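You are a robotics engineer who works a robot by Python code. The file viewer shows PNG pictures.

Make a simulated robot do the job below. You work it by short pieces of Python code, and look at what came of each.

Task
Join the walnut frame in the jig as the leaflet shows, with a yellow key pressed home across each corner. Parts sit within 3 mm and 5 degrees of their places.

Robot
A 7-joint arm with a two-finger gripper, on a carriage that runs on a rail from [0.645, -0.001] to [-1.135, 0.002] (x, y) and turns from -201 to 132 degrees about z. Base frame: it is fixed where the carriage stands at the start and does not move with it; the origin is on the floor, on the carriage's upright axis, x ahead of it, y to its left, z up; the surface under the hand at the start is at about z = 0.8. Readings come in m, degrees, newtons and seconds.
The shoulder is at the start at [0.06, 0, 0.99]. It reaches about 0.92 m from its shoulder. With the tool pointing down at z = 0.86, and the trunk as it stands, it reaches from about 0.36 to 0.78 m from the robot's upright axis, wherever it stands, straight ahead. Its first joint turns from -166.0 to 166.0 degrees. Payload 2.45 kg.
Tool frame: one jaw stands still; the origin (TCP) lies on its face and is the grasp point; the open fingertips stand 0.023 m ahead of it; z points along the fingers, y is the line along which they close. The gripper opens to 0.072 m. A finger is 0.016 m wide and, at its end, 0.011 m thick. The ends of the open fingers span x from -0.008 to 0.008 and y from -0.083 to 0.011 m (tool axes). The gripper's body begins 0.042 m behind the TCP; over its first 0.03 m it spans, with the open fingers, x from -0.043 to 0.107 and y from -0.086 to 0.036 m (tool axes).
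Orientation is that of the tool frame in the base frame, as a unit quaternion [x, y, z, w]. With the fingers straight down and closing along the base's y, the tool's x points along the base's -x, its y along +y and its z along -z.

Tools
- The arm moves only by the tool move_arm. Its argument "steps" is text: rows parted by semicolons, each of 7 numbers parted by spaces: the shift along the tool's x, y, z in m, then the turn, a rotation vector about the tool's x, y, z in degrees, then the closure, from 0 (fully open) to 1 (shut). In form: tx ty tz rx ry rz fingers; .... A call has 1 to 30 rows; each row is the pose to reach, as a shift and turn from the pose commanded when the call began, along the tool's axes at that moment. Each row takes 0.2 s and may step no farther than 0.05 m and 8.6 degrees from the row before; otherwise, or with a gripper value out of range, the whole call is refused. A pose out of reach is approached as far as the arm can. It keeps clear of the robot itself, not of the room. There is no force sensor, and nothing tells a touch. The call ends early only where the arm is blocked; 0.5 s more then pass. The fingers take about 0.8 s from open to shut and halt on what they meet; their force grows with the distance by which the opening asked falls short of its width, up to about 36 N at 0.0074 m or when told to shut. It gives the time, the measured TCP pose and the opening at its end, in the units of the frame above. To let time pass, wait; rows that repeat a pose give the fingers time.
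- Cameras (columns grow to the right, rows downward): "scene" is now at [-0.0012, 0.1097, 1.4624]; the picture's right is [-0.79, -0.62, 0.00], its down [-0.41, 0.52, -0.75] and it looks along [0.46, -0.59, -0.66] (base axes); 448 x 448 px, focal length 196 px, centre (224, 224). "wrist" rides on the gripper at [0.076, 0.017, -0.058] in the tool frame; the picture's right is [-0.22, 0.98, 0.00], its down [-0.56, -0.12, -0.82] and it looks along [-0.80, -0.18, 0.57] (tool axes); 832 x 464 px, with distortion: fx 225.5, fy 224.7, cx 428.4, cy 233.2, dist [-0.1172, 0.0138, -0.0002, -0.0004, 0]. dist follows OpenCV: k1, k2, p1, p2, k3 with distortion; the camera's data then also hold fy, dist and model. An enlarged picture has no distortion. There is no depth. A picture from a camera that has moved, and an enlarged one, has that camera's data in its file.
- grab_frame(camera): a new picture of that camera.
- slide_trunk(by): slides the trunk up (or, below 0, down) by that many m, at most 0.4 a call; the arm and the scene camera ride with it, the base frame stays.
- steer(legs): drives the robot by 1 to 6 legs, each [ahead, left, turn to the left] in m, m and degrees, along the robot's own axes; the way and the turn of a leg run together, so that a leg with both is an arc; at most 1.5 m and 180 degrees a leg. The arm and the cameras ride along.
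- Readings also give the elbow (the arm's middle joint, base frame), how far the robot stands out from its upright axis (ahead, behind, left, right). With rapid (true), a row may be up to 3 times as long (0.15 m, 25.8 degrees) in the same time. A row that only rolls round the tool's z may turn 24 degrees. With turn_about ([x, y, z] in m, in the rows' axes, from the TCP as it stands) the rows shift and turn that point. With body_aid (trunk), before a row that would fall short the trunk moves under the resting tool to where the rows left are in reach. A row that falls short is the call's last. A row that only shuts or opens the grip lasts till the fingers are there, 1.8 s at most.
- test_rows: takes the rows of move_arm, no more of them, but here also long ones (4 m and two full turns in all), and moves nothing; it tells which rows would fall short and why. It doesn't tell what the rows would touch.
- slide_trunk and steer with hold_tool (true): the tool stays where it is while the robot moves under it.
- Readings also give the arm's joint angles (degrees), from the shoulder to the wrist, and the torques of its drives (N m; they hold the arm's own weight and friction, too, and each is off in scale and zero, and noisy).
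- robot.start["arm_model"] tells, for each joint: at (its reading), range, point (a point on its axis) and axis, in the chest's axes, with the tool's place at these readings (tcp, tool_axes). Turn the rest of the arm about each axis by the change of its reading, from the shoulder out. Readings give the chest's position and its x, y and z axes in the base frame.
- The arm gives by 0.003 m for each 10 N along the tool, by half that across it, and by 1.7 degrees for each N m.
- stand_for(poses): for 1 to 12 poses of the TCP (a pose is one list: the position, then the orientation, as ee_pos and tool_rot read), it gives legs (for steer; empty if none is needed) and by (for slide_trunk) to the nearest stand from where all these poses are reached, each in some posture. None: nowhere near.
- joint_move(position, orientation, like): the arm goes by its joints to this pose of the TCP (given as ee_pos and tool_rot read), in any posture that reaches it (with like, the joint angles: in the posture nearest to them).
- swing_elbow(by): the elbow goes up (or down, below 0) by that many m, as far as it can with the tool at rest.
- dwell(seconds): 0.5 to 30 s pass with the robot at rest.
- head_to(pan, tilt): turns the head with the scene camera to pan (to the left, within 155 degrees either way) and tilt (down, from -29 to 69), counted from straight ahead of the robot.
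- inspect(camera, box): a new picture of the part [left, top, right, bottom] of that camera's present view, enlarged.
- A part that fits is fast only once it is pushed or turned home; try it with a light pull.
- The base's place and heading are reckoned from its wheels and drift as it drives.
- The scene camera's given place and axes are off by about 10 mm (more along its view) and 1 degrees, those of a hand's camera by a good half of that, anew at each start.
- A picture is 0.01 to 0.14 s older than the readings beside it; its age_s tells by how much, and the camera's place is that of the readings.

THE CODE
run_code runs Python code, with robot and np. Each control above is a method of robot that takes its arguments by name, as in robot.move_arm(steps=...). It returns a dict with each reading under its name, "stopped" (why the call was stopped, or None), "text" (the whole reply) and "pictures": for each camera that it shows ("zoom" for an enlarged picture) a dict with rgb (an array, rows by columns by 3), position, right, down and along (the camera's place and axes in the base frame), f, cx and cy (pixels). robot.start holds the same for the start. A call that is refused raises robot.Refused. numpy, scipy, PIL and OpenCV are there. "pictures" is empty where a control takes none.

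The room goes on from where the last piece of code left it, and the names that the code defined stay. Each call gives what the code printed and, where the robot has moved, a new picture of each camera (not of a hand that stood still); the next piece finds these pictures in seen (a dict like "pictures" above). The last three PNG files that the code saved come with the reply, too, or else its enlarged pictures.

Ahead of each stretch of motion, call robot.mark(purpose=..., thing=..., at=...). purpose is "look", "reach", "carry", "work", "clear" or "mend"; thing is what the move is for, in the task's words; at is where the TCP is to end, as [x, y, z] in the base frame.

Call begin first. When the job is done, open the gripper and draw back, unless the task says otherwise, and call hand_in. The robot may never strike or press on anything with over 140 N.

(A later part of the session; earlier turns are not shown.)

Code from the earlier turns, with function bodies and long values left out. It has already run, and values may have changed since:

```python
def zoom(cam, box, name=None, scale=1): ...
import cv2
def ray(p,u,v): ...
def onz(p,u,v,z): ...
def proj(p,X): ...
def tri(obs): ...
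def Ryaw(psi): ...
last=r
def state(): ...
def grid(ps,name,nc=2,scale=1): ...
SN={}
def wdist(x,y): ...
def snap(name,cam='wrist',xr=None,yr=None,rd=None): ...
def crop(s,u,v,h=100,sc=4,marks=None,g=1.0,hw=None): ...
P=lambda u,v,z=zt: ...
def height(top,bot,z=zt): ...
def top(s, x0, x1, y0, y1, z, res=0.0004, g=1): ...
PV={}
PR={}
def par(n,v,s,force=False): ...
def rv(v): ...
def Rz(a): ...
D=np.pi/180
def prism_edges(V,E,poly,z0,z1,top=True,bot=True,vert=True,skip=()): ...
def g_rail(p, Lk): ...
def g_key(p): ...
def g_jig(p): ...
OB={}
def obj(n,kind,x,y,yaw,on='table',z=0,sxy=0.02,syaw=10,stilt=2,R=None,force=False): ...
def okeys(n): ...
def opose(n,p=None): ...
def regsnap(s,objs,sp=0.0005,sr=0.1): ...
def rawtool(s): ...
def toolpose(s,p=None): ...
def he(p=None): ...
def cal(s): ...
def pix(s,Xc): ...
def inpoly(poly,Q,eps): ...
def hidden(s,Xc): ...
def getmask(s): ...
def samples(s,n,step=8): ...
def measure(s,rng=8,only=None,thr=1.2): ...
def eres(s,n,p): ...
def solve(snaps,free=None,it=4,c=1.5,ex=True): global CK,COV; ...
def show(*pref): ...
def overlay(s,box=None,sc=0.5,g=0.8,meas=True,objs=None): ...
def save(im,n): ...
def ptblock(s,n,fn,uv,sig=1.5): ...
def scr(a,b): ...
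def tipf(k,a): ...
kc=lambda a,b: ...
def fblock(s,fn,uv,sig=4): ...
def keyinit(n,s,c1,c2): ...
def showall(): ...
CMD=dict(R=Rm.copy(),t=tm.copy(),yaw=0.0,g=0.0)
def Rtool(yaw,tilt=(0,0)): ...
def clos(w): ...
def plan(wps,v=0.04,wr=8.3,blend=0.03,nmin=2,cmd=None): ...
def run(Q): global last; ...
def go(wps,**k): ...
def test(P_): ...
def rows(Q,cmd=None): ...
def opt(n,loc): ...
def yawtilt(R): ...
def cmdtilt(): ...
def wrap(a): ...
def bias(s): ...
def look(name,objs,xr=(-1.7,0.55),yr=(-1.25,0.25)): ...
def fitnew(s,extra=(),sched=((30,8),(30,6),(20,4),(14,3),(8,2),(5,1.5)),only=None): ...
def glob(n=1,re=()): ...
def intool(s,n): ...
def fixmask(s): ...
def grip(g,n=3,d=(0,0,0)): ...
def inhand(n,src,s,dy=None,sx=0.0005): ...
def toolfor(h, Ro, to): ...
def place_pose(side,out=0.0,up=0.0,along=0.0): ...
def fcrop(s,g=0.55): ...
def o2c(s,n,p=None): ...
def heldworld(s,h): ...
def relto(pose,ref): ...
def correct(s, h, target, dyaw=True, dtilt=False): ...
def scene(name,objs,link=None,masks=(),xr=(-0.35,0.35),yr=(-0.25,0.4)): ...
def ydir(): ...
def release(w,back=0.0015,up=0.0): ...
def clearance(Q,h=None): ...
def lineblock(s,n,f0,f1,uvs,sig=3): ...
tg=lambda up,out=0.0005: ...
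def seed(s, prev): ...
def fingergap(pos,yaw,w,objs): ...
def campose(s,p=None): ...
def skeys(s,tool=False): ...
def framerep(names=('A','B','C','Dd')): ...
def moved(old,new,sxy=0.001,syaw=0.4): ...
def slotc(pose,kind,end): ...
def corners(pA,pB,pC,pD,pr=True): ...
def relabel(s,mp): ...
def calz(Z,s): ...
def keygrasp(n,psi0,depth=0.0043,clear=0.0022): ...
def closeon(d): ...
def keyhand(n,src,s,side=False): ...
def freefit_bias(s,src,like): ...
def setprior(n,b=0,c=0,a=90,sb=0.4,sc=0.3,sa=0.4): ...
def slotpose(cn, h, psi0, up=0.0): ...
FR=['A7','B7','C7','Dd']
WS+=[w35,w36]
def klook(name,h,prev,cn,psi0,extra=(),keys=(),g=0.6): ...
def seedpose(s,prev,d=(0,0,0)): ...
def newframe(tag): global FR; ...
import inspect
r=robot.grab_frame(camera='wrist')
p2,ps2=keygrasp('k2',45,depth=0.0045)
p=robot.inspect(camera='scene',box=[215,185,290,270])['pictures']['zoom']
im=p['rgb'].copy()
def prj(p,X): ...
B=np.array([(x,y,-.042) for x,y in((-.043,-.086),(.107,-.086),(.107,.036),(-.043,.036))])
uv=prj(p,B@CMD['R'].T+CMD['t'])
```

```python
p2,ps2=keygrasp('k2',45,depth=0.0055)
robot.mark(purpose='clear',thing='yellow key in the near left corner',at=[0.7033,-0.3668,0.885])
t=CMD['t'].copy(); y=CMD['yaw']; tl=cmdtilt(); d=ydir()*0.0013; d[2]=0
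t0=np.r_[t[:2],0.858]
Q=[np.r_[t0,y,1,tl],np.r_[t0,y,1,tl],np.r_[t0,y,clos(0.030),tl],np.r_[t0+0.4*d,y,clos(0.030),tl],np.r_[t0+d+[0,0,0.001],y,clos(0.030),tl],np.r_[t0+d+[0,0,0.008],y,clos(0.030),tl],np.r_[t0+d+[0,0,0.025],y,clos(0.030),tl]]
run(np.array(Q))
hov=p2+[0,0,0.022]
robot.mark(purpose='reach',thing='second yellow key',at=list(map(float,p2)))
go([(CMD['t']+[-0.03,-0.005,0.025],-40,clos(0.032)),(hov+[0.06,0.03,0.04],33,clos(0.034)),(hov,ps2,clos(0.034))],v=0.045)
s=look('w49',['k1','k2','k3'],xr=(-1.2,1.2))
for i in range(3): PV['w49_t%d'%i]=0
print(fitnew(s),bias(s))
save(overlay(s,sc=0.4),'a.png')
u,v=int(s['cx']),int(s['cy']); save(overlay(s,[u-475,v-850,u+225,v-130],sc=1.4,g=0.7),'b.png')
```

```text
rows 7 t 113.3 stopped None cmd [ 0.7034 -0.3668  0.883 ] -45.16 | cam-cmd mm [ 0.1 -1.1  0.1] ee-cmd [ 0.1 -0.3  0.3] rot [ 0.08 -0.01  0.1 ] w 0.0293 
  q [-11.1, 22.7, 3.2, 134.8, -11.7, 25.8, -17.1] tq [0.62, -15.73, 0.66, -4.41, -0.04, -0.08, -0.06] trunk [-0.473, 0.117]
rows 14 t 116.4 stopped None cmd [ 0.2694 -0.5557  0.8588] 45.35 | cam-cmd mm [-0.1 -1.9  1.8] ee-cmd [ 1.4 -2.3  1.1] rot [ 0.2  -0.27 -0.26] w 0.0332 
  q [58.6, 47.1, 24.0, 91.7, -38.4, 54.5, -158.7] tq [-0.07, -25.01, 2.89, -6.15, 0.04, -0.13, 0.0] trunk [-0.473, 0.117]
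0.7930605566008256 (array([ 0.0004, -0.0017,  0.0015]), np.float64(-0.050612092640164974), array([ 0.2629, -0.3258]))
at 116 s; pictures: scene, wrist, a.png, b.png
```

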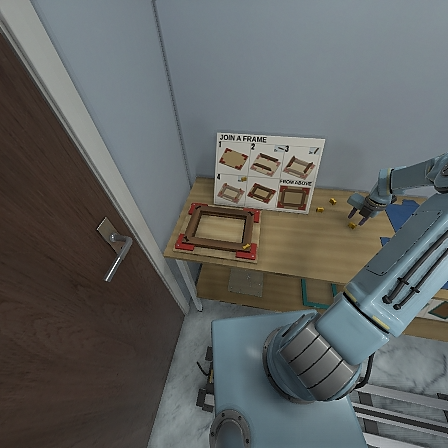

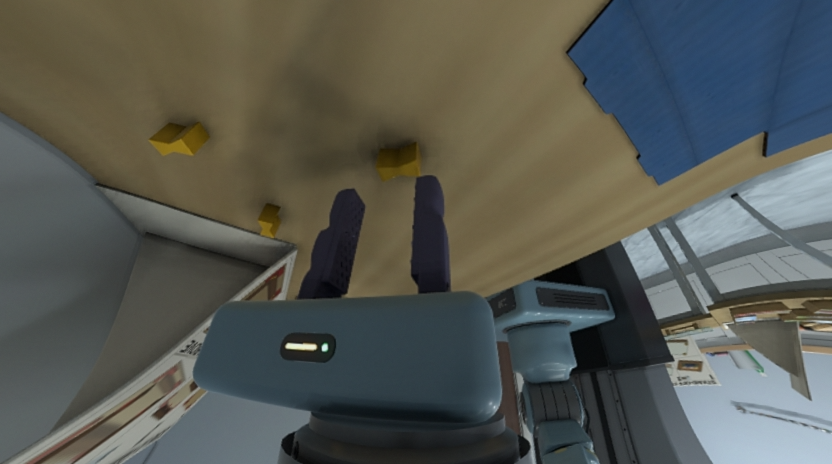

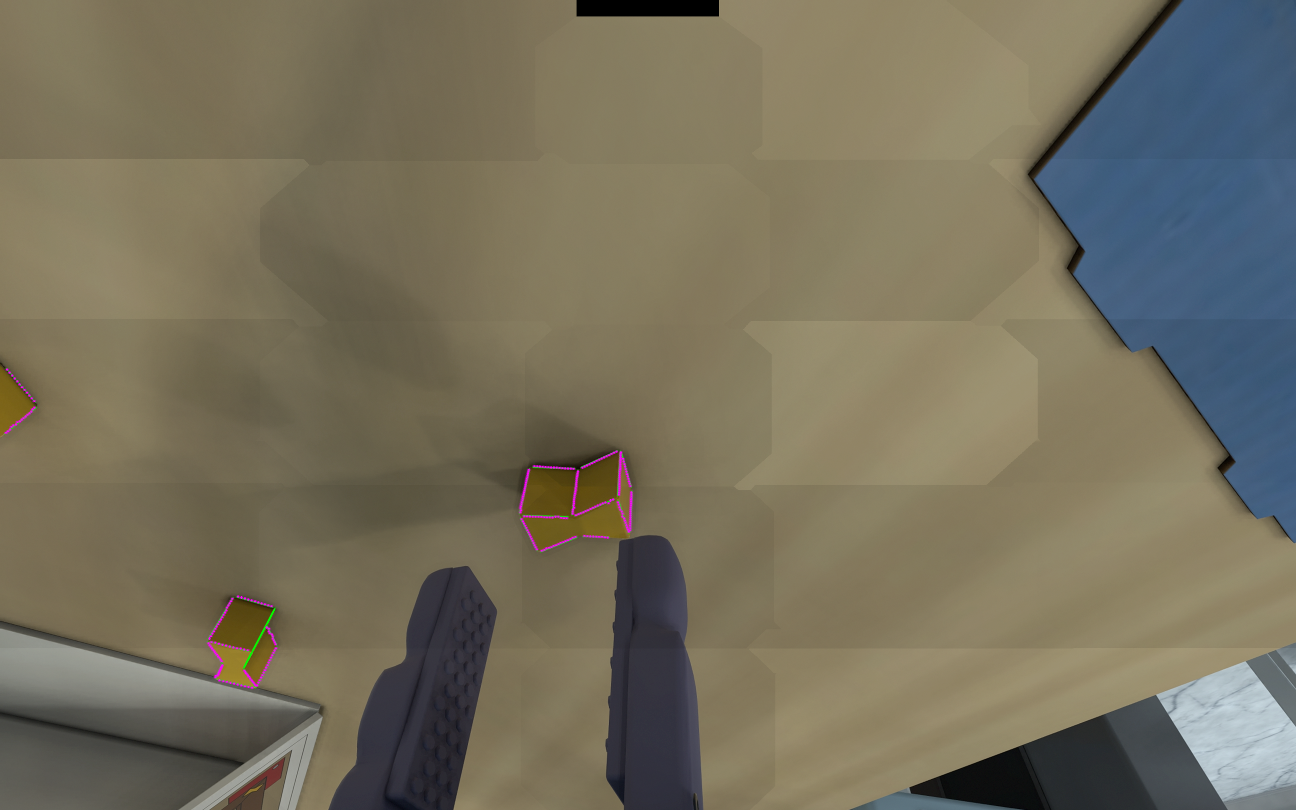

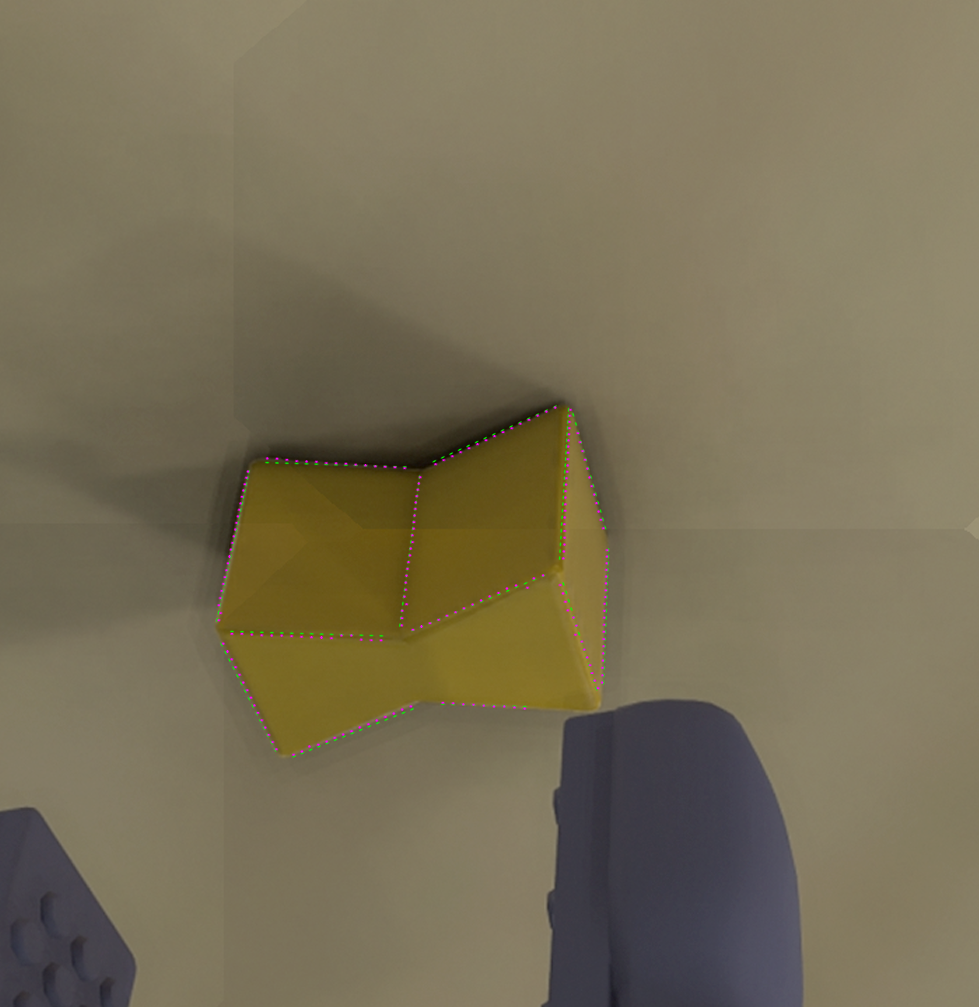

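```python
s=SN['w49']
print('WS',[x['name'] for x in WS])
for n in ('k1','k2','k3'):
    for k,sg in (('_x',0.001),('_y',0.001),('_a',1.5*D)): PR[n+k]=(PV[n+k],sg)
print(fitnew(s,['k1','k2','k3'],sched=((8,2),(5,1.5))),bias(s))
for n in ('k1','k2','k3'): print(n,np.round([PV[n+'_x'],PV[n+'_y'],PV[n+'_a']/D],4),intool(s,n))
newframe('9')
OB['K1'],[ (k,PV[k]) for k in PV if k.startswith('K1_')]
print(OB['K1'],[(k,round(PV[k],4)) for k in PV if k.startswith('K1_')])
moved('K1','K1b')
print([ (x['name'],x.get('link')) for x in SN.values() if x['cam']=='scene'][-5:])
sc=scene('s20',['J']+FR+['K1b'],link=[x for x in SN.values() if x['cam']=='scene'][-1].get('link'))
print(fitnew(sc,FR+['K1b'],sched=((8,2),(5,1.5))))
framerep(FR); CN=corners(*[opose(n) for n in FR])
uv=pix(sc,o2c(sc,'J')[1][None])[0]; print(uv)
save(overlay(sc,[uv[0]-300,uv[1]-220,uv[0]+300,uv[1]+220],sc=2,g=0.7),'a.png')
save(overlay(sc,[uv[0]-300,uv[1]-220,uv[0]+300,uv[1]+220],sc=2,g=0.7,objs=[]),'b.png')
```

```text
487, 1983.2436],
       [2842.2063, 1988.4017],
       [2826.2694, 1993.5613],
       [2810.5955, 1998.6142],
       [2795.1649, 2003.5226],
       [2780.0168, 2008.4305],
       [2332.984 , 2003.4409],
       [2338.8585, 2000.6832],
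       [2344.8627, 1998.0827],
       [2350.9283, 1995.4788],
       [2357.0228, 1992.7941],
       [2363.1963, 1990.143 ],
       [2369.4155, 1987.446 ],
       [2375.6906, 1984.7251],
       [2382.0443, 1982.0307],
       [2388.4317, 1979.2564],
       [2394.8849, 1976.4748],
       [2401.3946, 1973.6619],
       [2407.9633, 1970.8211],
       [2414.5878, 1967.943 ],
       [2421.2993, 1965.0977],
       [2428.0493, 1962.1699],
       [2434.8589, 1959.2067],
       [2441.7335, 1956.2179],
       [2448.6813, 1953.2198],
       [2455.6835, 1950.1667],
       [2462.7735, 1947.1332],
       [2469.91  , 1944.0209],
       [2477.1415, 1940.9395],
       [2484.4283, 1937.7943],
       [2491.7883, 1934.624 ],
       [2499.2074, 1931.3932],
       [2506.7118, 1928.1593],
       [2514.2996, 1924.9155],
       [2521.9314, 1921.5671],
       [2529.6473, 1918.2038],
       [2537.4412, 1914.8085],
       [2545.3416, 1911.4443],
       [2553.2989, 1907.9926],
       [2561.3343, 1904.4994],
       [2569.4752, 1901.0248],
       [2577.6753, 1897.4576],
       [2585.9782, 1893.8959],
       [2594.3586, 1890.2771],
       [2602.8252, 1886.6175],
       [2611.3723, 1882.9007],
       [2620.0271, 1879.1853],
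       [2628.7483, 1875.3718],
       [2637.5866, 1871.5738],
       [2646.5003, 1867.6903],
       [2655.546 , 1863.8486],
       [2664.6631, 1859.9038],
       [2673.8903, 1855.9411],
       [2683.2142, 1851.9252],
       [2692.6314, 1847.8434],
       [2702.1703, 1843.757 ],
       [2711.7971, 1839.5827],
       [2721.5565, 1835.4196],
       [2731.4047, 1831.1606],
       [2741.3923, 1826.9185],
       [2385.6505, 2010.6345],
       [2392.2609, 2008.2536],
       [2398.7768, 2005.4708],
       [2405.3172, 2002.5745],
       [2411.9954, 1999.8392],
       [2418.7489, 1997.1099],
       [2425.5962, 1994.4289],
       [2432.3563, 1991.3516],
       [2439.2727, 1988.4705],
       [2446.3514, 1985.7975],
       [2453.3679, 1982.781 ],
       [2460.5146, 1979.8887],
       [2467.6911, 1976.8726],
       [2474.98  , 1973.9314],
       [2482.2568, 1970.758 ],
       [2489.7911, 1968.0085],
       [2497.2416, 1964.8454],
       [2504.8012, 1961.7372],
       [2512.333 , 1958.346 ],
       [2520.0842, 1955.2729],
       [2527.9376, 1952.2284],
       [2535.7591, 1948.8809],
       [2543.646 , 1945.4651],
       [2551.8061, 1942.4853],
       [2559.8908, 1939.0859],
       [2568.0392, 1935.6032],
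       [2576.3502, 1932.2755],
       [2584.6946, 1928.7828],
       [2593.1603, 1925.3364],
       [2601.7714, 1921.9911],
       [2610.3766, 1918.3729],
       [2619.0608, 1914.6854],
       [2627.9407, 1911.2096],
       [2636.8273, 1907.4793],
       [2645.8353, 1903.7703],
       [2655.011 , 1900.1914],
       [2664.1659, 1896.2771],
       [2673.5058, 1892.526 ],
       [2682.856 , 1888.5059],
       [2692.3892, 1884.6346],
       [2702.0725, 1880.8262],
       [2711.7658, 1876.7332],
       [2721.6502, 1872.793 ],
       [2731.679 , 1868.8864],
       [2741.7054, 1864.6488],
       [2751.894 , 1860.4769],
       [2762.1567, 1856.1497],
       [2772.5865, 1851.8887],
       [2783.2542, 1847.8612]]), 'sig': array([0.8166, 0.8202, 0.8238, 0.8274, 0.8311, 0.8349, 0.8387, 0.8425, 0.8464, 0.8504, 0.8544, 0.8584, 0.8626, 0.8667, 0.871 , 0.8752, 0.8796, 0.884 , 0.8885,
       0.893 , 0.8976, 0.9023, 0.907 , 0.9118, 0.9166, 0.9216, 0.9266, 0.9317, 0.9368, 0.9392, 0.9356, 0.9321, 0.9285, 0.9251, 0.9216, 0.9182, 0.9167, 0.9175,
       0.9184, 0.9192, 0.92  , 0.9209, 0.9217, 0.9226, 0.9259, 0.929 , 0.9321, 0.9353, 0.9384, 0.9416, 0.9448, 0.9481, 0.9514, 0.9212, 0.9186, 0.9161, 0.9136,
       0.9111, 0.9087, 0.9062, 0.9038, 0.952 , 0.9492, 0.9465, 0.9437, 0.9394, 0.9247, 0.9176, 0.9106, 0.9038, 0.8971, 0.8905, 0.8841, 0.8778, 0.8716, 0.8655,
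       0.8596, 0.8537, 0.848 , 0.8424, 0.8369, 0.8315, 0.8262, 0.717 , 0.7192, 0.7214, 0.7236, 0.7258, 0.728 , 0.7303, 0.7326, 0.7349, 0.7373, 0.7396, 0.742 ,
       0.7445, 0.7469, 0.7494, 0.7519, 0.7544, 0.7569, 0.7595, 0.7621, 0.7648, 0.7674, 0.7701, 0.7728, 0.7756, 0.7784, 0.7812, 0.784 , 0.7869, 0.7898, 0.7928,
       0.7957, 0.7987, 0.8018, 0.8049, 0.808 , 0.8111, 0.8143, 0.8175, 0.8208, 0.8241, 0.8275, 0.8308, 0.8343, 0.8377, 0.8412, 0.8448, 0.8483, 0.852 , 0.8557,
       0.8594, 0.8632, 0.867 , 0.8708, 0.7417, 0.7441, 0.7466, 0.749 , 0.7515, 0.754 , 0.7566, 0.7592, 0.7618, 0.7644, 0.7671, 0.7697, 0.7725, 0.7752, 0.778 ,
       0.7808, 0.7836, 0.7865, 0.7894, 0.7924, 0.7953, 0.7983, 0.8014, 0.8044, 0.8075, 0.8107, 0.8139, 0.8171, 0.8204, 0.8236, 0.827 , 0.8304, 0.8338, 0.8372,
       0.8407, 0.8443, 0.8478, 0.8515, 0.8551, 0.8589, 0.8626, 0.8664, 0.8703, 0.8742, 0.8782, 0.8822, 0.8862, 0.8903, 0.8945]), 'w': array([0.3216, 0.3216, 0.3216, 0.3216, 0.3216, 0.3216, 0.3216, 0.3216, 0.3216, 0.3216, 0.3216, 0.3216, 0.3216, 0.3216, 0.3216, 0.3216, 0.3216, 0.3216, 0.3216,
       0.3216, 0.3216, 0.3216, 0.3216, 0.3216, 0.3216, 0.3216, 0.3216, 0.3216, 0.3216, 0.6547, 0.6547, 0.6547, 0.6547, 0.6547, 0.6547, 0.6547, 0.6124, 0.6124,
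       0.6124, 0.6124, 0.6124, 0.6124, 0.6124, 0.6124, 0.5774, 0.5774, 0.5774, 0.5774, 0.5774, 0.5774, 0.5774, 0.5774, 0.5774, 0.6124, 0.6124, 0.6124, 0.6124,
       0.6124, 0.6124, 0.6124, 0.6124, 0.866 , 0.866 , 0.866 , 0.866 , 0.4082, 0.4082, 0.4082, 0.4082, 0.4082, 0.4082, 0.4082, 0.4082, 0.4082, 0.4082, 0.4082,
       0.4082, 0.4082, 0.4082, 0.4082, 0.4082, 0.4082, 0.4082, 0.2357, 0.2357, 0.2357, 0.2357, 0.2357, 0.2357, 0.2357, 0.2357, 0.2357, 0.2357, 0.2357, 0.2357,
       0.2357, 0.2357, 0.2357, 0.2357, 0.2357, 0.2357, 0.2357, 0.2357, 0.2357, 0.2357, 0.2357, 0.2357, 0.2357, 0.2357, 0.2357, 0.2357, 0.2357, 0.2357, 0.2357,
       0.2357, 0.2357, 0.2357, 0.2357, 0.2357, 0.2357, 0.2357, 0.2357, 0.2357, 0.2357, 0.2357, 0.2357, 0.2357, 0.2357, 0.2357, 0.2357, 0.2357, 0.2357, 0.2357,
       0.2357, 0.2357, 0.2357, 0.2357, 0.2474, 0.2449, 0.2446, 0.2408, 0.2474, 0.2474, 0.2474, 0.2373, 0.2474, 0.2474, 0.2474, 0.2474, 0.2474, 0.2474, 0.2474,
       0.2474, 0.2474, 0.2474, 0.2474, 0.2474, 0.2474, 0.2474, 0.2474, 0.2474, 0.2474, 0.2474, 0.2474, 0.2474, 0.2474, 0.2474, 0.2474, 0.2474, 0.2474, 0.2474,
       0.2474, 0.2474, 0.2474, 0.2474, 0.2474, 0.2474, 0.2474, 0.2474, 0.2474, 0.2474, 0.2474, 0.2474, 0.2474, 0.2474, 0.2474])}}, 'masks': [array([[2099, 1646],
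       [1973, 1661],
       [1920, 1537],
       [1933, 1346],
       [2060, 1325],
       [2094, 1461]], dtype=int32), array([[2170, 2182],
       [1954, 2193],
       [1881, 2118],
       [1922, 1517],
       [2109, 1490],
       [2140, 1622]], dtype=int32), array([[1753, 1511],
       [1724, 1692],
       [1609, 1706],
       [1516, 1593],
       [1569, 1406],
       [1684, 1387]], dtype=int32), array([[1727, 1673],
       [1639, 2209],
       [1452, 2219],
       [1306, 2153],
       [1482, 1580],
       [1647, 1556]], dtype=int32)], 'mask': array([[0, 0, 0, ..., 0, 0, 0],
       [0, 0, 0, ..., 0, 0, 0],
       [0, 0, 0, ..., 0, 0, 0],
       ...,
       [0, 0, 0, ..., 0, 0, 0],
       [0, 0, 0, ..., 0, 0, 0],
       [0, 0, 0, ..., 0, 0, 0]], shape=(2025, 4050), dtype=uint8), 'raw': (array([[-0.7068,  0.7073, -0.0128],
       [ 0.7074,  0.7067, -0.0124],
       [ 0.0003, -0.0178, -0.9998]]), array([ 0.7046, -0.3669,  0.8759]))})]
0.2525149737466722
A9 near [0.29 0.22 0.  ] [0.   0.   0.16]
B9 far [0.25 0.61 0.  ] [ 0.    0.   -0.07]
C9 mx [0.1  0.26 0.  ] [ 0.    0.   -0.09]
D9 px [ 0.4  -0.03  0.  ] [ 0.   0.  -0.1]
mx_near gap 0.21 shift(short outward) 0.46 dz 0.00 [ 0.6949 -0.3771  0.8339]
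mx_far gap 0.51 shift(short outward) -0.28 dz 0.00 [ 0.6941 -0.5461  0.8339]
px_near gap 0.48 shift(short outward) -0.79 dz 0.00 [ 0.9237 -0.3775  0.8339]
px_far gap 0.31 shift(short outward) -0.23 dz 0.00 [ 0.923  -0.5469  0.8339]
[388.9894 323.5869]
at 116 s; pictures: a.png, b.png
```

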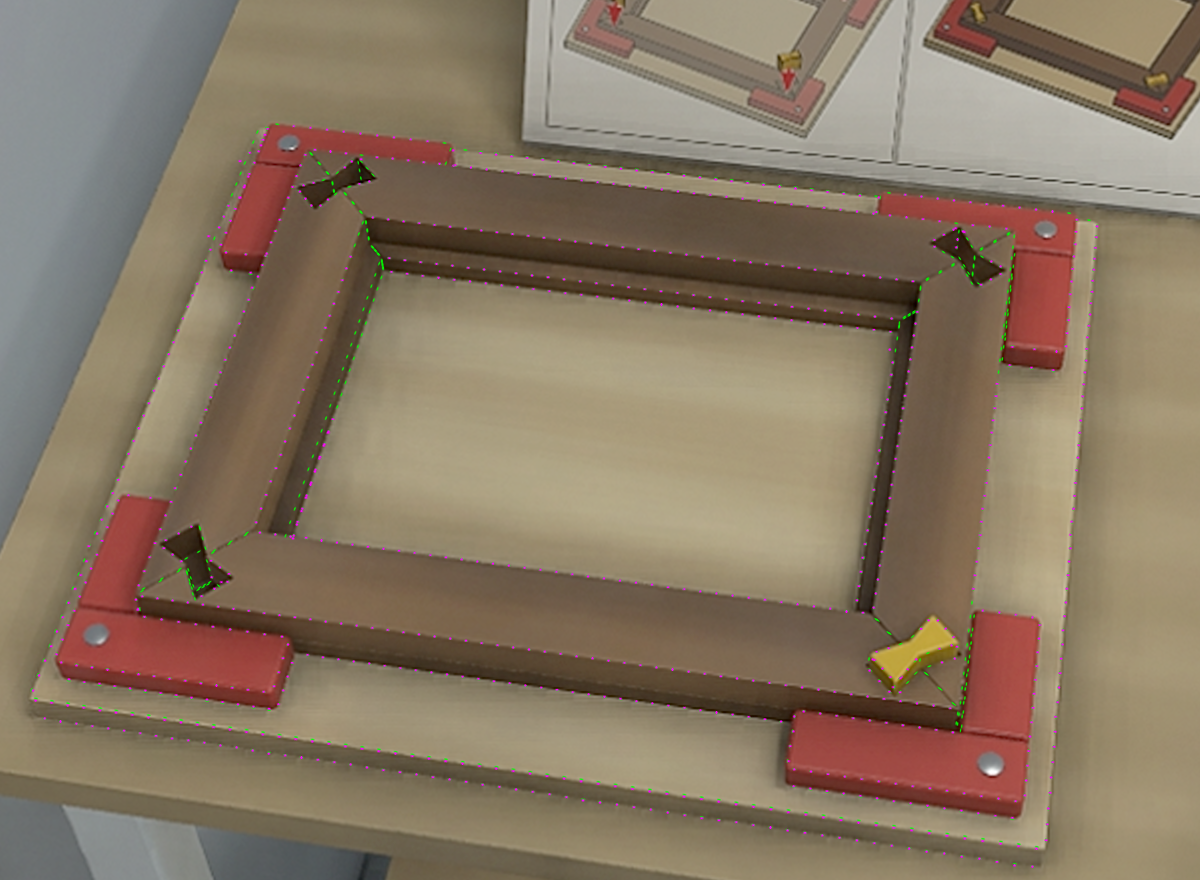

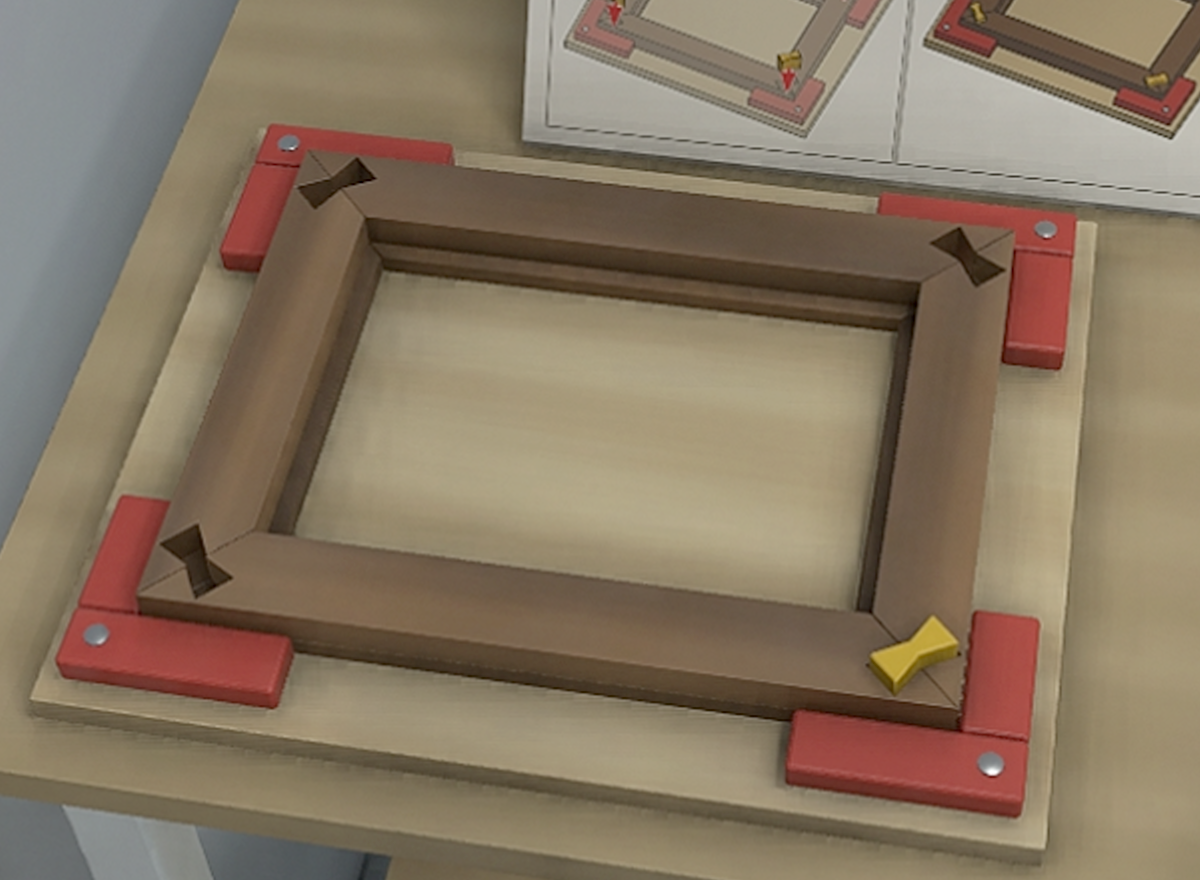

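```python
s=SN['w49']; print(bias(s))
for n in ('k1','k2','k3'): print(n,np.round([PV[n+'_x'],PV[n+'_y'],PV[n+'_a']/D],4),intool(s,n))
print(keygrasp('k2',45,depth=0.0055),toolpose(s)[1])
for nm in ('w33','w34','w35','w36','w37','w38','w39','w40','w41'):
    if nm in SN: print(nm,SN[nm]['objs'][:3],np.round(SN[nm]['cmd']['t'],4),np.round(bias(SN[nm])[0]*1e3,1),SN[nm]['rd']['grip_width'])
for n in ('hk4','hk4b'): print(n,[round(PV[n+k]*1e3,2) for k in('_x','_y','_z')],[round(PV[n+k]/D,2) for k in('_a','_b','_c')])
print('K1b',opose('K1b')[1],OB['K1b'])
```

```text
(array([ 0.0008, -0.0019,  0.0016]), np.float64(-0.21416057265139443), array([ 0.3227, -0.197 ]))
k1 [  0.3337  -0.6983 -61.9084] (array([-0.0553, -0.1443, -0.06  ]), array([  -0.4042,    0.1717, -107.0391]))
k2 [  0.2802  -0.5661 -45.8737] (array([ 0.0007, -0.0131, -0.0605]), array([ -0.3607,   0.217 , -91.0045]))
k3 [ 0.398  -0.6368  4.0088] (array([ 0.0336, -0.1465, -0.0605]), array([ -0.2162,   0.3202, -41.1222]))
(array([ 0.2701, -0.5557,  0.8368]), np.float64(44.12629858349638)) [ 0.2702 -0.5577  0.8605]
w33 ['k1', 'k2', 'k3'] [ 0.2652 -0.4841  0.8468] [-0.6  1.   0.3] 0.0336
w34 ['k1', 'k2', 'k3'] [ 0.2654 -0.485   0.8378] [-0.7  0.5 -0.7] 0.0336
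w35 ['hk4', 'k1', 'k2'] [ 0.2642 -0.4846  0.8587] [-0.1 -0.8 -0.2] 0.0237
w36 ['hk4', 'J', 'A7'] [ 0.7037 -0.3683  0.8757] [0.4 0.3 1.2] 0.0237
w37 ['hk4', 'J', 'A7'] [ 0.7034 -0.3686  0.8716] [0.6 0.2 1.2] 0.0237
w38 ['hk4', 'J', 'A7'] [ 0.7031 -0.3685  0.8664] [ 0.3 -0.6 -0.6] 0.0237
w39 ['hk4b', 'J', 'A7'] [ 0.7033 -0.3679  0.8551] [ 0.1 -0.6  2.6] 0.0237
w40 ['hk4', 'J', 'A7'] [ 0.7033 -0.3679  0.8491] [ 0.1 -0.6  8.5] 0.0237
w41 ['hk4', 'J'] [ 0.7033 -0.3679  0.8598] [ 0.8 -1.   0.3] 0.0237
hk4 [np.float64(-0.69), np.float64(-11.69), np.float64(-37.91)] [np.float64(89.9), np.float64(0.81), np.float64(-0.14)]
hk4b [np.float64(-0.92), np.float64(-11.51), np.float64(-37.68)] [np.float64(89.9), np.float64(0.79), np.float64(-0.43)]
K1b [ 0.6954 -0.3775  0.8205] {'kind': 'K', 'on': 'free', 'R': None}
at 116 s; pictures: none, as the robot has not moved
```

```python
p2,ps2=keygrasp('k2',45,depth=0.0052,clear=0.0020)
b=bias(SN['w49'])
tgt=p2-np.r_[b[0][:2]*0.8,0.0007]
go([(np.r_[tgt[:2],tgt[2]+0.012],ps2-b[1],clos(0.034),-b[2]*0.7),(tgt,ps2-b[1],clos(0.034),-b[2]*0.7)],v=0.012,blend=0.005)
s=look('w50',['k1','k2','k3'],xr=(-1.2,1.2)); seed(s,SN['w49'])
print(fitnew(s,sched=((20,5),(14,3),(8,2),(5,1.5))),bias(s))
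print(intool(s,'k2'))
u,v=int(s['cx']),int(s['cy']); save(overlay(s,[u-475,v-650,u+125,v-130],sc=2,g=0.7),'a.png')
```

```text
rows 4 t 117.4 stopped None cmd [ 0.2695 -0.5543  0.8364] 44.34 | cam-cmd mm [0.2 0.3 0.4] ee-cmd [ 0.8  0.1 -0. ] rot [0.17 0.18 0.25] w 0.0332 
  q [58.0, 48.8, 22.8, 93.0, -38.8, 50.6, -155.8] tq [0.44, -25.88, 3.12, -5.61, 0.08, -0.15, 0.01] trunk [-0.473, 0.117]
0.4906210431570721 (array([ 0.0007, -0.0006,  0.0002]), np.float64(0.2555422843177837), array([0.2516, 0.2098]))
(array([-0.0006, -0.0152, -0.0367]), array([ -0.0242,  -0.3869, -90.4694]))
at 117 s; pictures: scene, wrist, a.png
```

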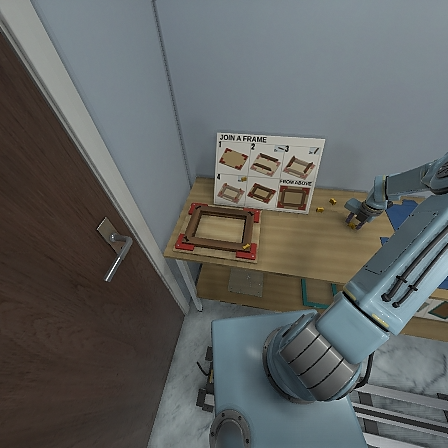

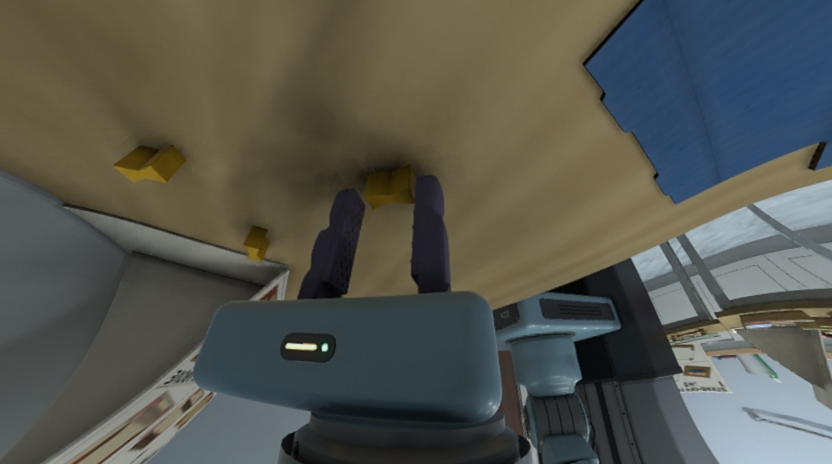

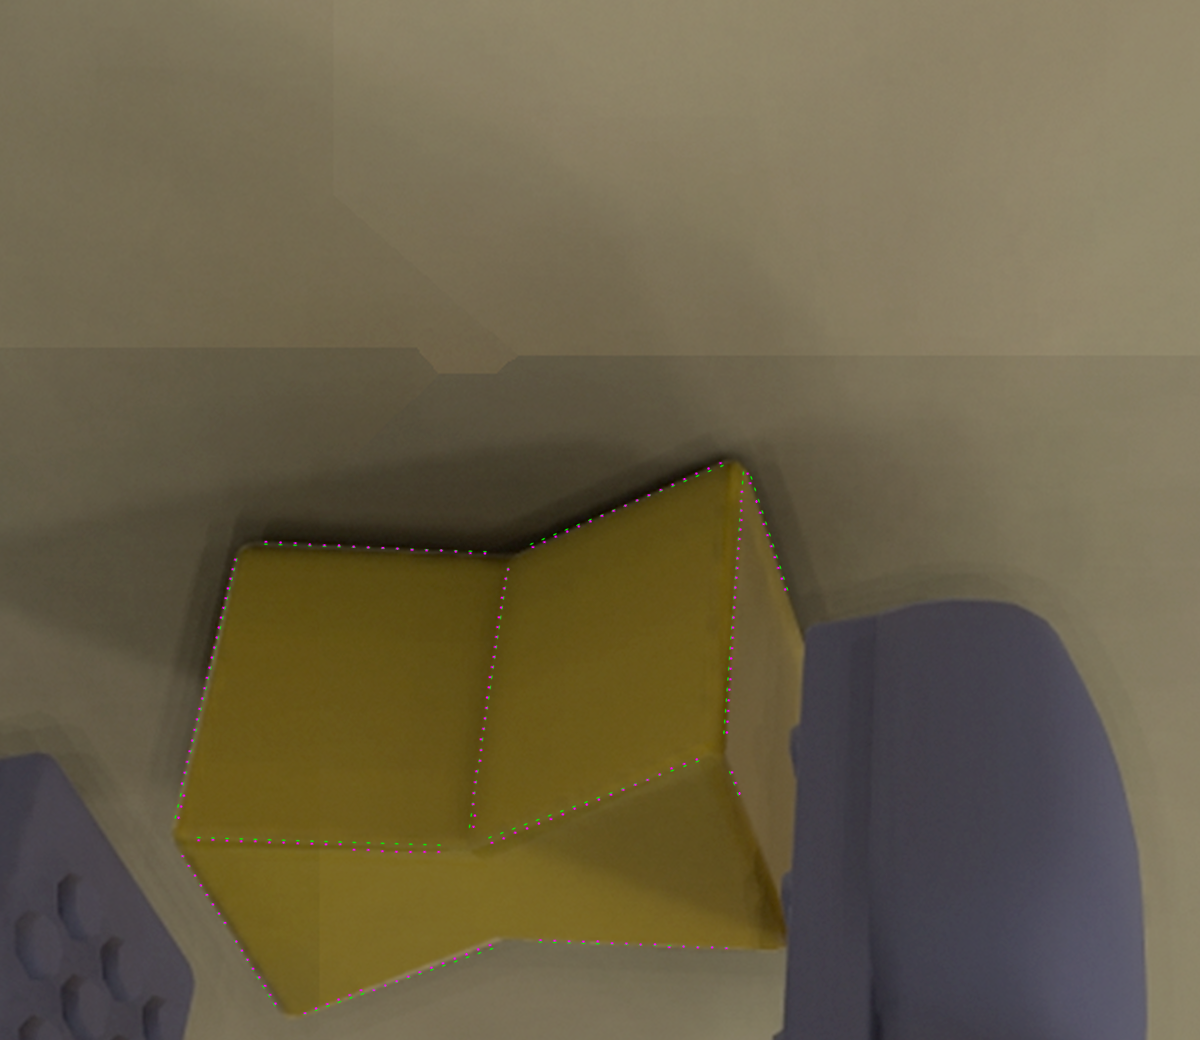

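```python
d=-ydir()*0.0025; d[2]=0
tl=cmdtilt(); t=CMD['t']+d; y=CMD['yaw']; g0=CMD['g']
run(np.array([np.r_[t,y,g0,tl],np.r_[t,y,clos(0.028),tl],np.r_[t,y,1,tl],np.r_[t,y,1,tl]]))
keyhand('hk2','k2',SN['w50']); PV['hk2_y']=-0.0118; PR['hk2_y']=(-0.0118,0.001); PV['hk2_z']+=0.0008
s=look('w51',['hk2','k1','k3'],xr=(-1.2,1.2)); seed(s,SN['w50'])
setprior('hk2',0.3,0,90,sb=1,sc=0.5)
print(fitnew(s,['hk2'],sched=((20,5),(14,3),(8,2),(5,1.5))),bias(s))
n='hk2';print(n,[round(PV[n+k]*1e3,2) for k in('_x','_y','_z')],[round(PV[n+k]/D,2) for k in('_a','_b','_c')], heldworld(s,n)[1])
u,v=int(s['cx']),int(s['cy']); save(overlay(s,[u-475,v-650,u+125,v-130],sc=2,g=0.7),'a.png')
```

```text
rows 4 t 118.8 stopped None cmd [ 0.2713 -0.5561  0.8364] 44.34 | cam-cmd mm [-1.2 -0.6  0.9] ee-cmd [2.  1.3 0.2] rot [-0.1   0.05 -0.06] w 0.0235 
  q [57.9, 48.8, 22.9, 93.0, -38.6, 50.1, -155.2] tq [0.41, -25.55, 3.22, -5.96, 0.09, -0.1, -0.02] trunk [-0.473, 0.117]
0.5194575336979972 (array([ 0.0007, -0.0004,  0.0002]), np.float64(-0.09443244980099053), array([-0.0532,  0.1405]))
hk2 [np.float64(-0.16), np.float64(-11.74), np.float64(-36.91)] [np.float64(89.73), np.float64(0.35), np.float64(0.09)] [ 0.2798 -0.5651  0.7998]
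at 119 s; pictures: scene, wrist, a.png
```

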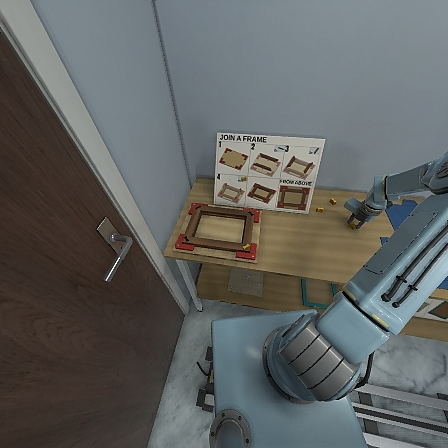

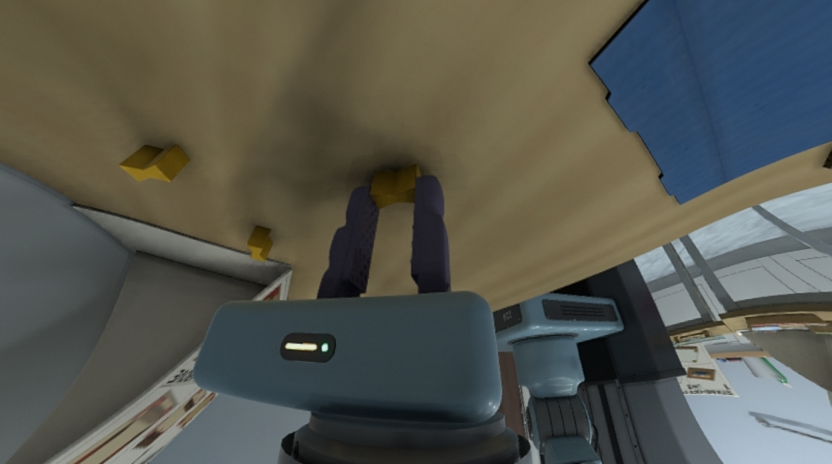

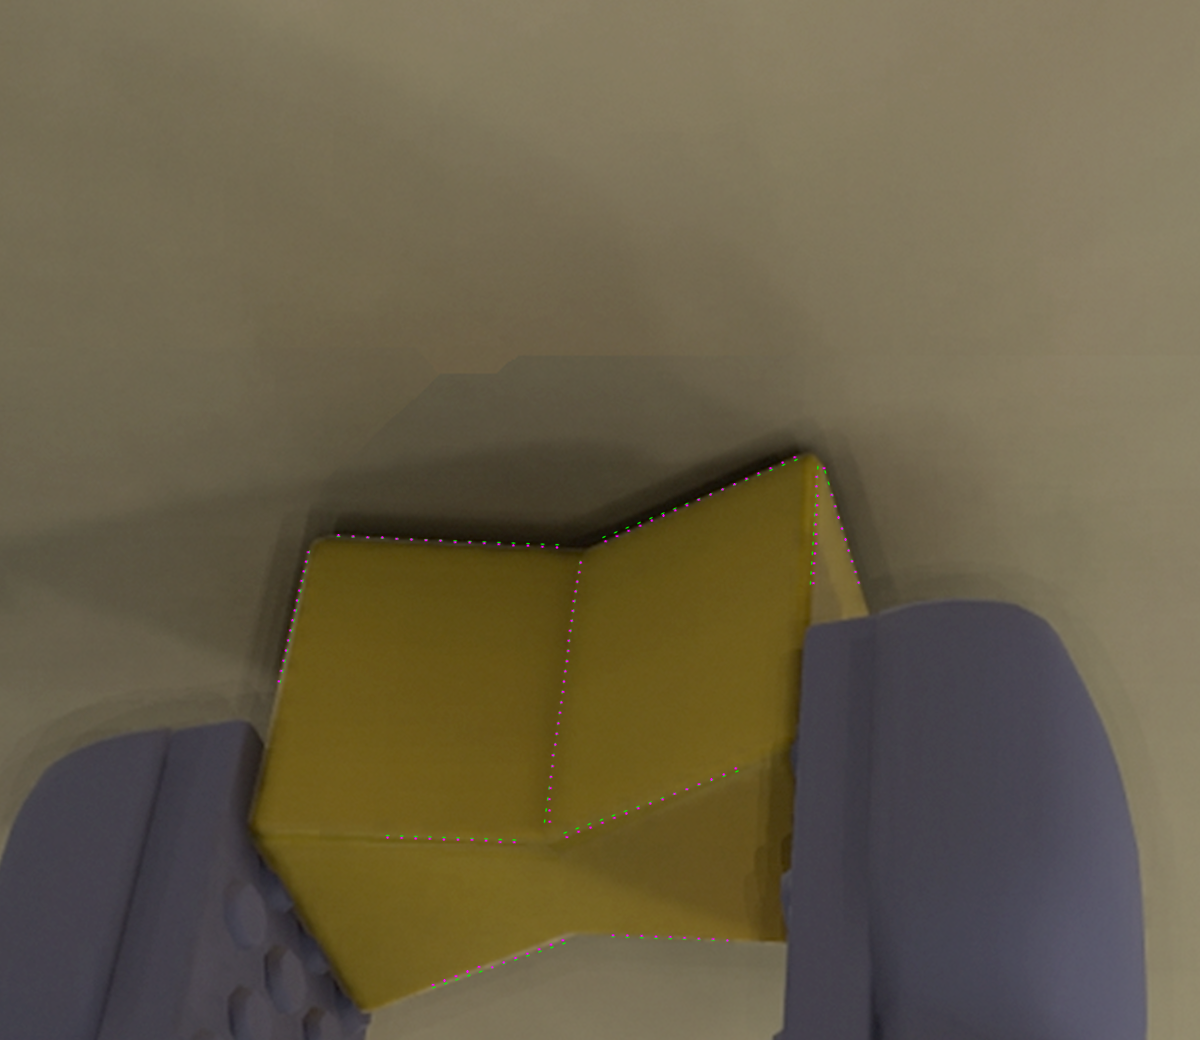

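```python
def lockhand(h,sxy=0.0003,sa=0.3):
    for k in('_x','_y','_z'): PR[h+k]=(PV[h+k],sxy)
    for k in('_a','_b','_c'): PR[h+k]=(PV[h+k],sa*D)
def hp(n): print(n,[float(round(PV[n+k]*1e3,2)) for k in('_x','_y','_z')],[float(round(PV[n+k]/D,2)) for k in('_a','_b','_c')])
lockhand('hk2')
R,t=toolfor('hk2',*slotpose(CN['mx_far'],'hk2',45,up=0.004)); yw,tl=yawtilt(R); print(t,yw,tl)
R2,t2=toolfor('hk2',*slotpose(CN['mx_far'],'hk2',45,up=-0.0135))
robot.mark(purpose='carry',thing='second yellow key',at=list(map(float,t2)))
c=CMD['t']
Q=plan([(c+[0,0,0.02],CMD['yaw'],1),(c+[0.05,0.012,0.055],yw,1,tl),(t+[-0.05,0.006,0.025],yw,1,tl),(t+[0,0,0.014],yw,1,tl),(t,yw,1,tl)],v=0.042,blend=0.02)
print(np.round(Q[:,:4],4))
run(Q)
s=klook('w52','hk2',SN['w51'],'mx_far',45,extra=['hk2'],keys=['K1b']); hp('hk2')
```

```text
[ 0.6857 -0.5376  0.8747] 45.16059670686485 [-0.1837 -0.3142]
[[ 0.2735 -0.5555  0.8526 44.3774]
 [ 0.3    -0.5492  0.8765 44.8115]
 [ 0.3367 -0.5435  0.8917 45.1571]
 [ 0.3776 -0.5418  0.8929 45.1606]
 [ 0.4184 -0.5402  0.894  45.1606]
 [ 0.4593 -0.5386  0.8951 45.1606]
 [ 0.5001 -0.5369  0.8962 45.1606]
 [ 0.541  -0.5353  0.8972 45.1606]
 [ 0.5818 -0.5337  0.8983 45.1606]
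 [ 0.6227 -0.5321  0.8993 45.1606]
 [ 0.6629 -0.5348  0.8937 45.1606]
 [ 0.6836 -0.5373  0.8826 45.1606]
 [ 0.6857 -0.5376  0.8747 45.1606]]
rows 13 t 121.8 stopped None cmd [ 0.6857 -0.5376  0.8747] 45.16 | cam-cmd mm [-2.6  0.7 -0.3] ee-cmd [-1.3  1.1 -0.6] rot [-0.1   0.14  0.09] w 0.0235 
  q [15.0, 39.1, 23.9, 106.0, -35.4, 46.0, -109.3] tq [0.49, -22.84, 2.8, -5.52, -0.01, -0.23, -0.02] trunk [-0.473, 0.117]
fit 0.52 key vs slot [1.76 0.24 3.47] [0.13 0.05 0.03] bias [-1.32  1.09 -0.52]
hk2 [-0.18, -11.72, -36.92] [89.7, 0.26, 0.11]
at 122 s; pictures: scene, wrist, a.png
```

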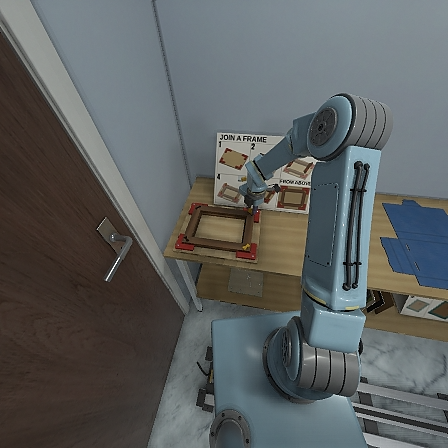

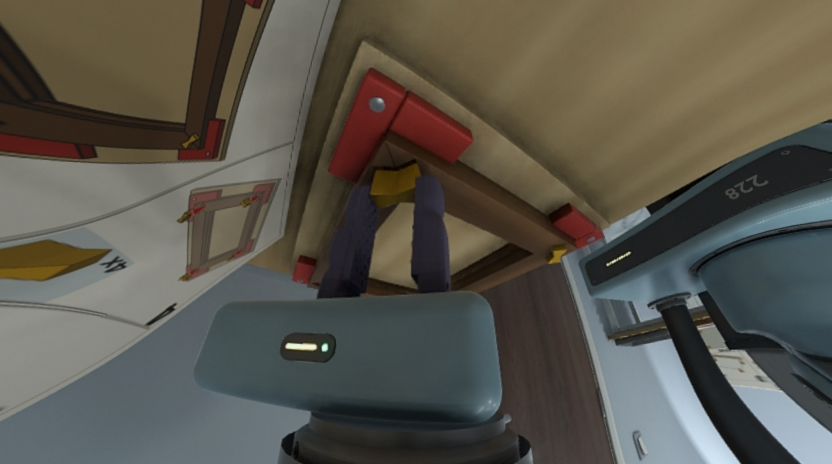

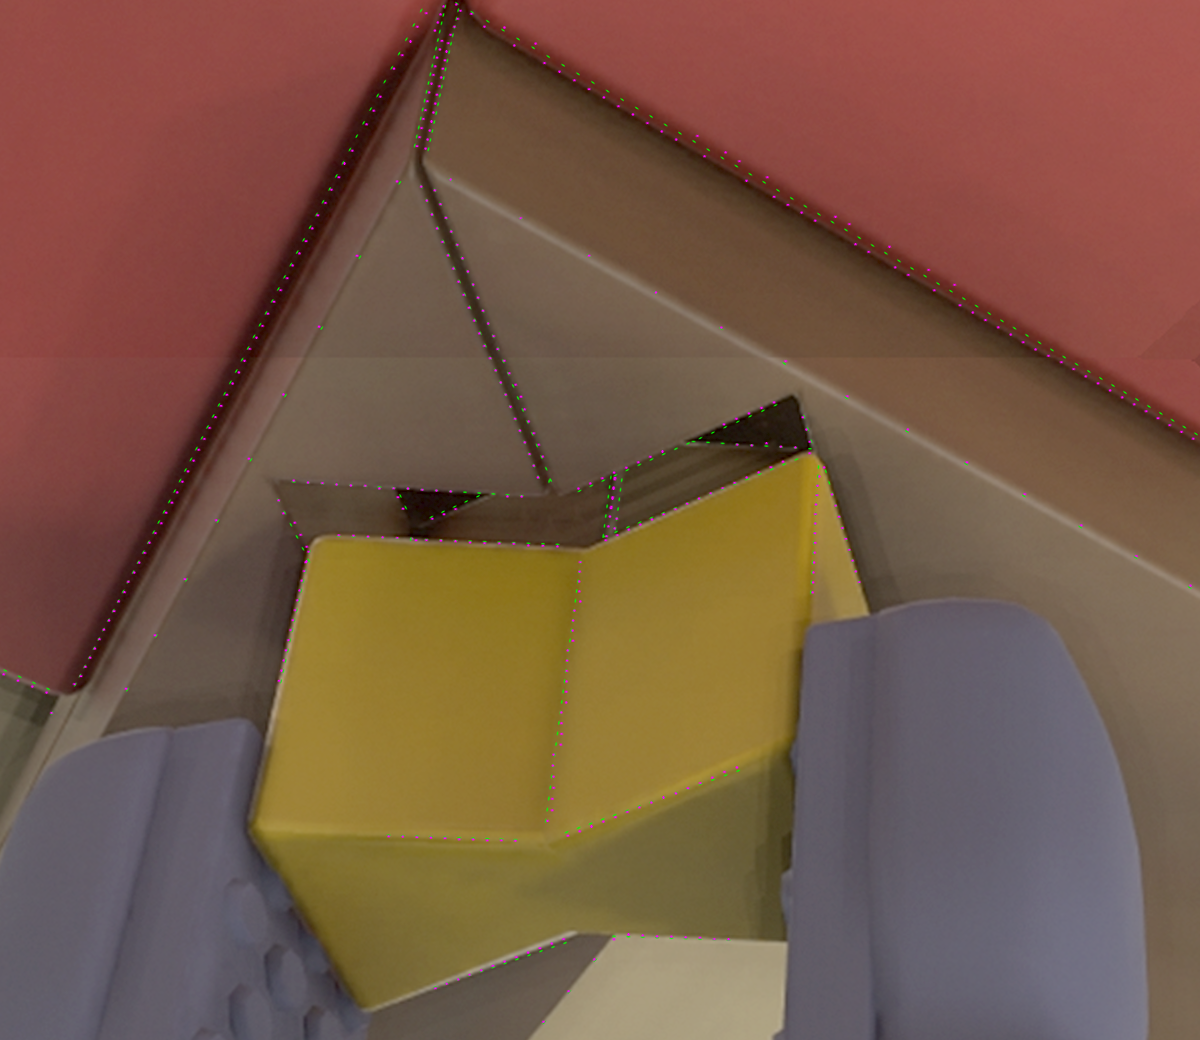

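```python
def refit(snaps,names,n=2):
    pf=tuple([x['name']+'_' for x in snaps]+[e+'_' for e in names])
    for _ in range(n):
        for x in snaps: measure(x,4)
        m=solve(snaps,free=lambda k:k.startswith(pf),c=1.5,it=3)
    return m
print(refit([SN['w52'],SN['s20']],FR+['hk2']))
CN=corners(*[opose(n) for n in FR]); s=SN['w52']
print(relto(heldworld(s,'hk2'),slotpose(CN['mx_far'],'hk2',45)),bias(s))
wp=correct(s,'hk2',slotpose(CN['mx_far'],'hk2',45,up=0.0012),dyaw=False); print(wp)
go([wp],v=0.004,nmin=2)
s=klook('w53','hk2',SN['w52'],'mx_far',45,keys=['K1b'])
```

```text
0.35894034583686646
mx_near gap 0.36 shift(short outward) 0.31 dz 0.00 [ 0.695  -0.3772  0.8339]
mx_far gap 0.42 shift(short outward) -0.07 dz 0.00 [ 0.694  -0.5462  0.8339]
px_near gap 0.42 shift(short outward) -0.87 dz 0.00 [ 0.9238 -0.3775  0.8339]
px_far gap 0.35 shift(short outward) -0.17 dz 0.00 [ 0.923  -0.5469  0.8339]
(array([1.76, 0.18, 3.42]), array([0.11, 0.06, 0.03])) (array([-0.0014,  0.001 , -0.0006]), np.float64(0.059471689626604984), array([-0.0222,  0.0991]))
(array([ 0.6871, -0.5387,  0.8725]), np.float64(45.16059670686485), 1.0, array([-0.1837, -0.3142]))
rows 3 t 122.7 stopped None cmd [ 0.6871 -0.5387  0.8725] 45.16 | cam-cmd mm [-2.   0.8 -0.5] ee-cmd [0.4 1.1 0.3] rot [-0.04  0.16  0.17] w 0.0235 
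  q [14.7, 39.5, 23.9, 105.5, -35.5, 46.1, -109.2] tq [-0.02, -22.32, 2.45, -5.9, -0.05, -0.22, 0.01] trunk [-0.473, 0.117]
fit 0.55 key vs slot [-1.29 -0.51  1.82] [0.09 0.06 0.09] bias [-0.11  0.42  0.06]
at 123 s; pictures: scene, wrist, a.png
```

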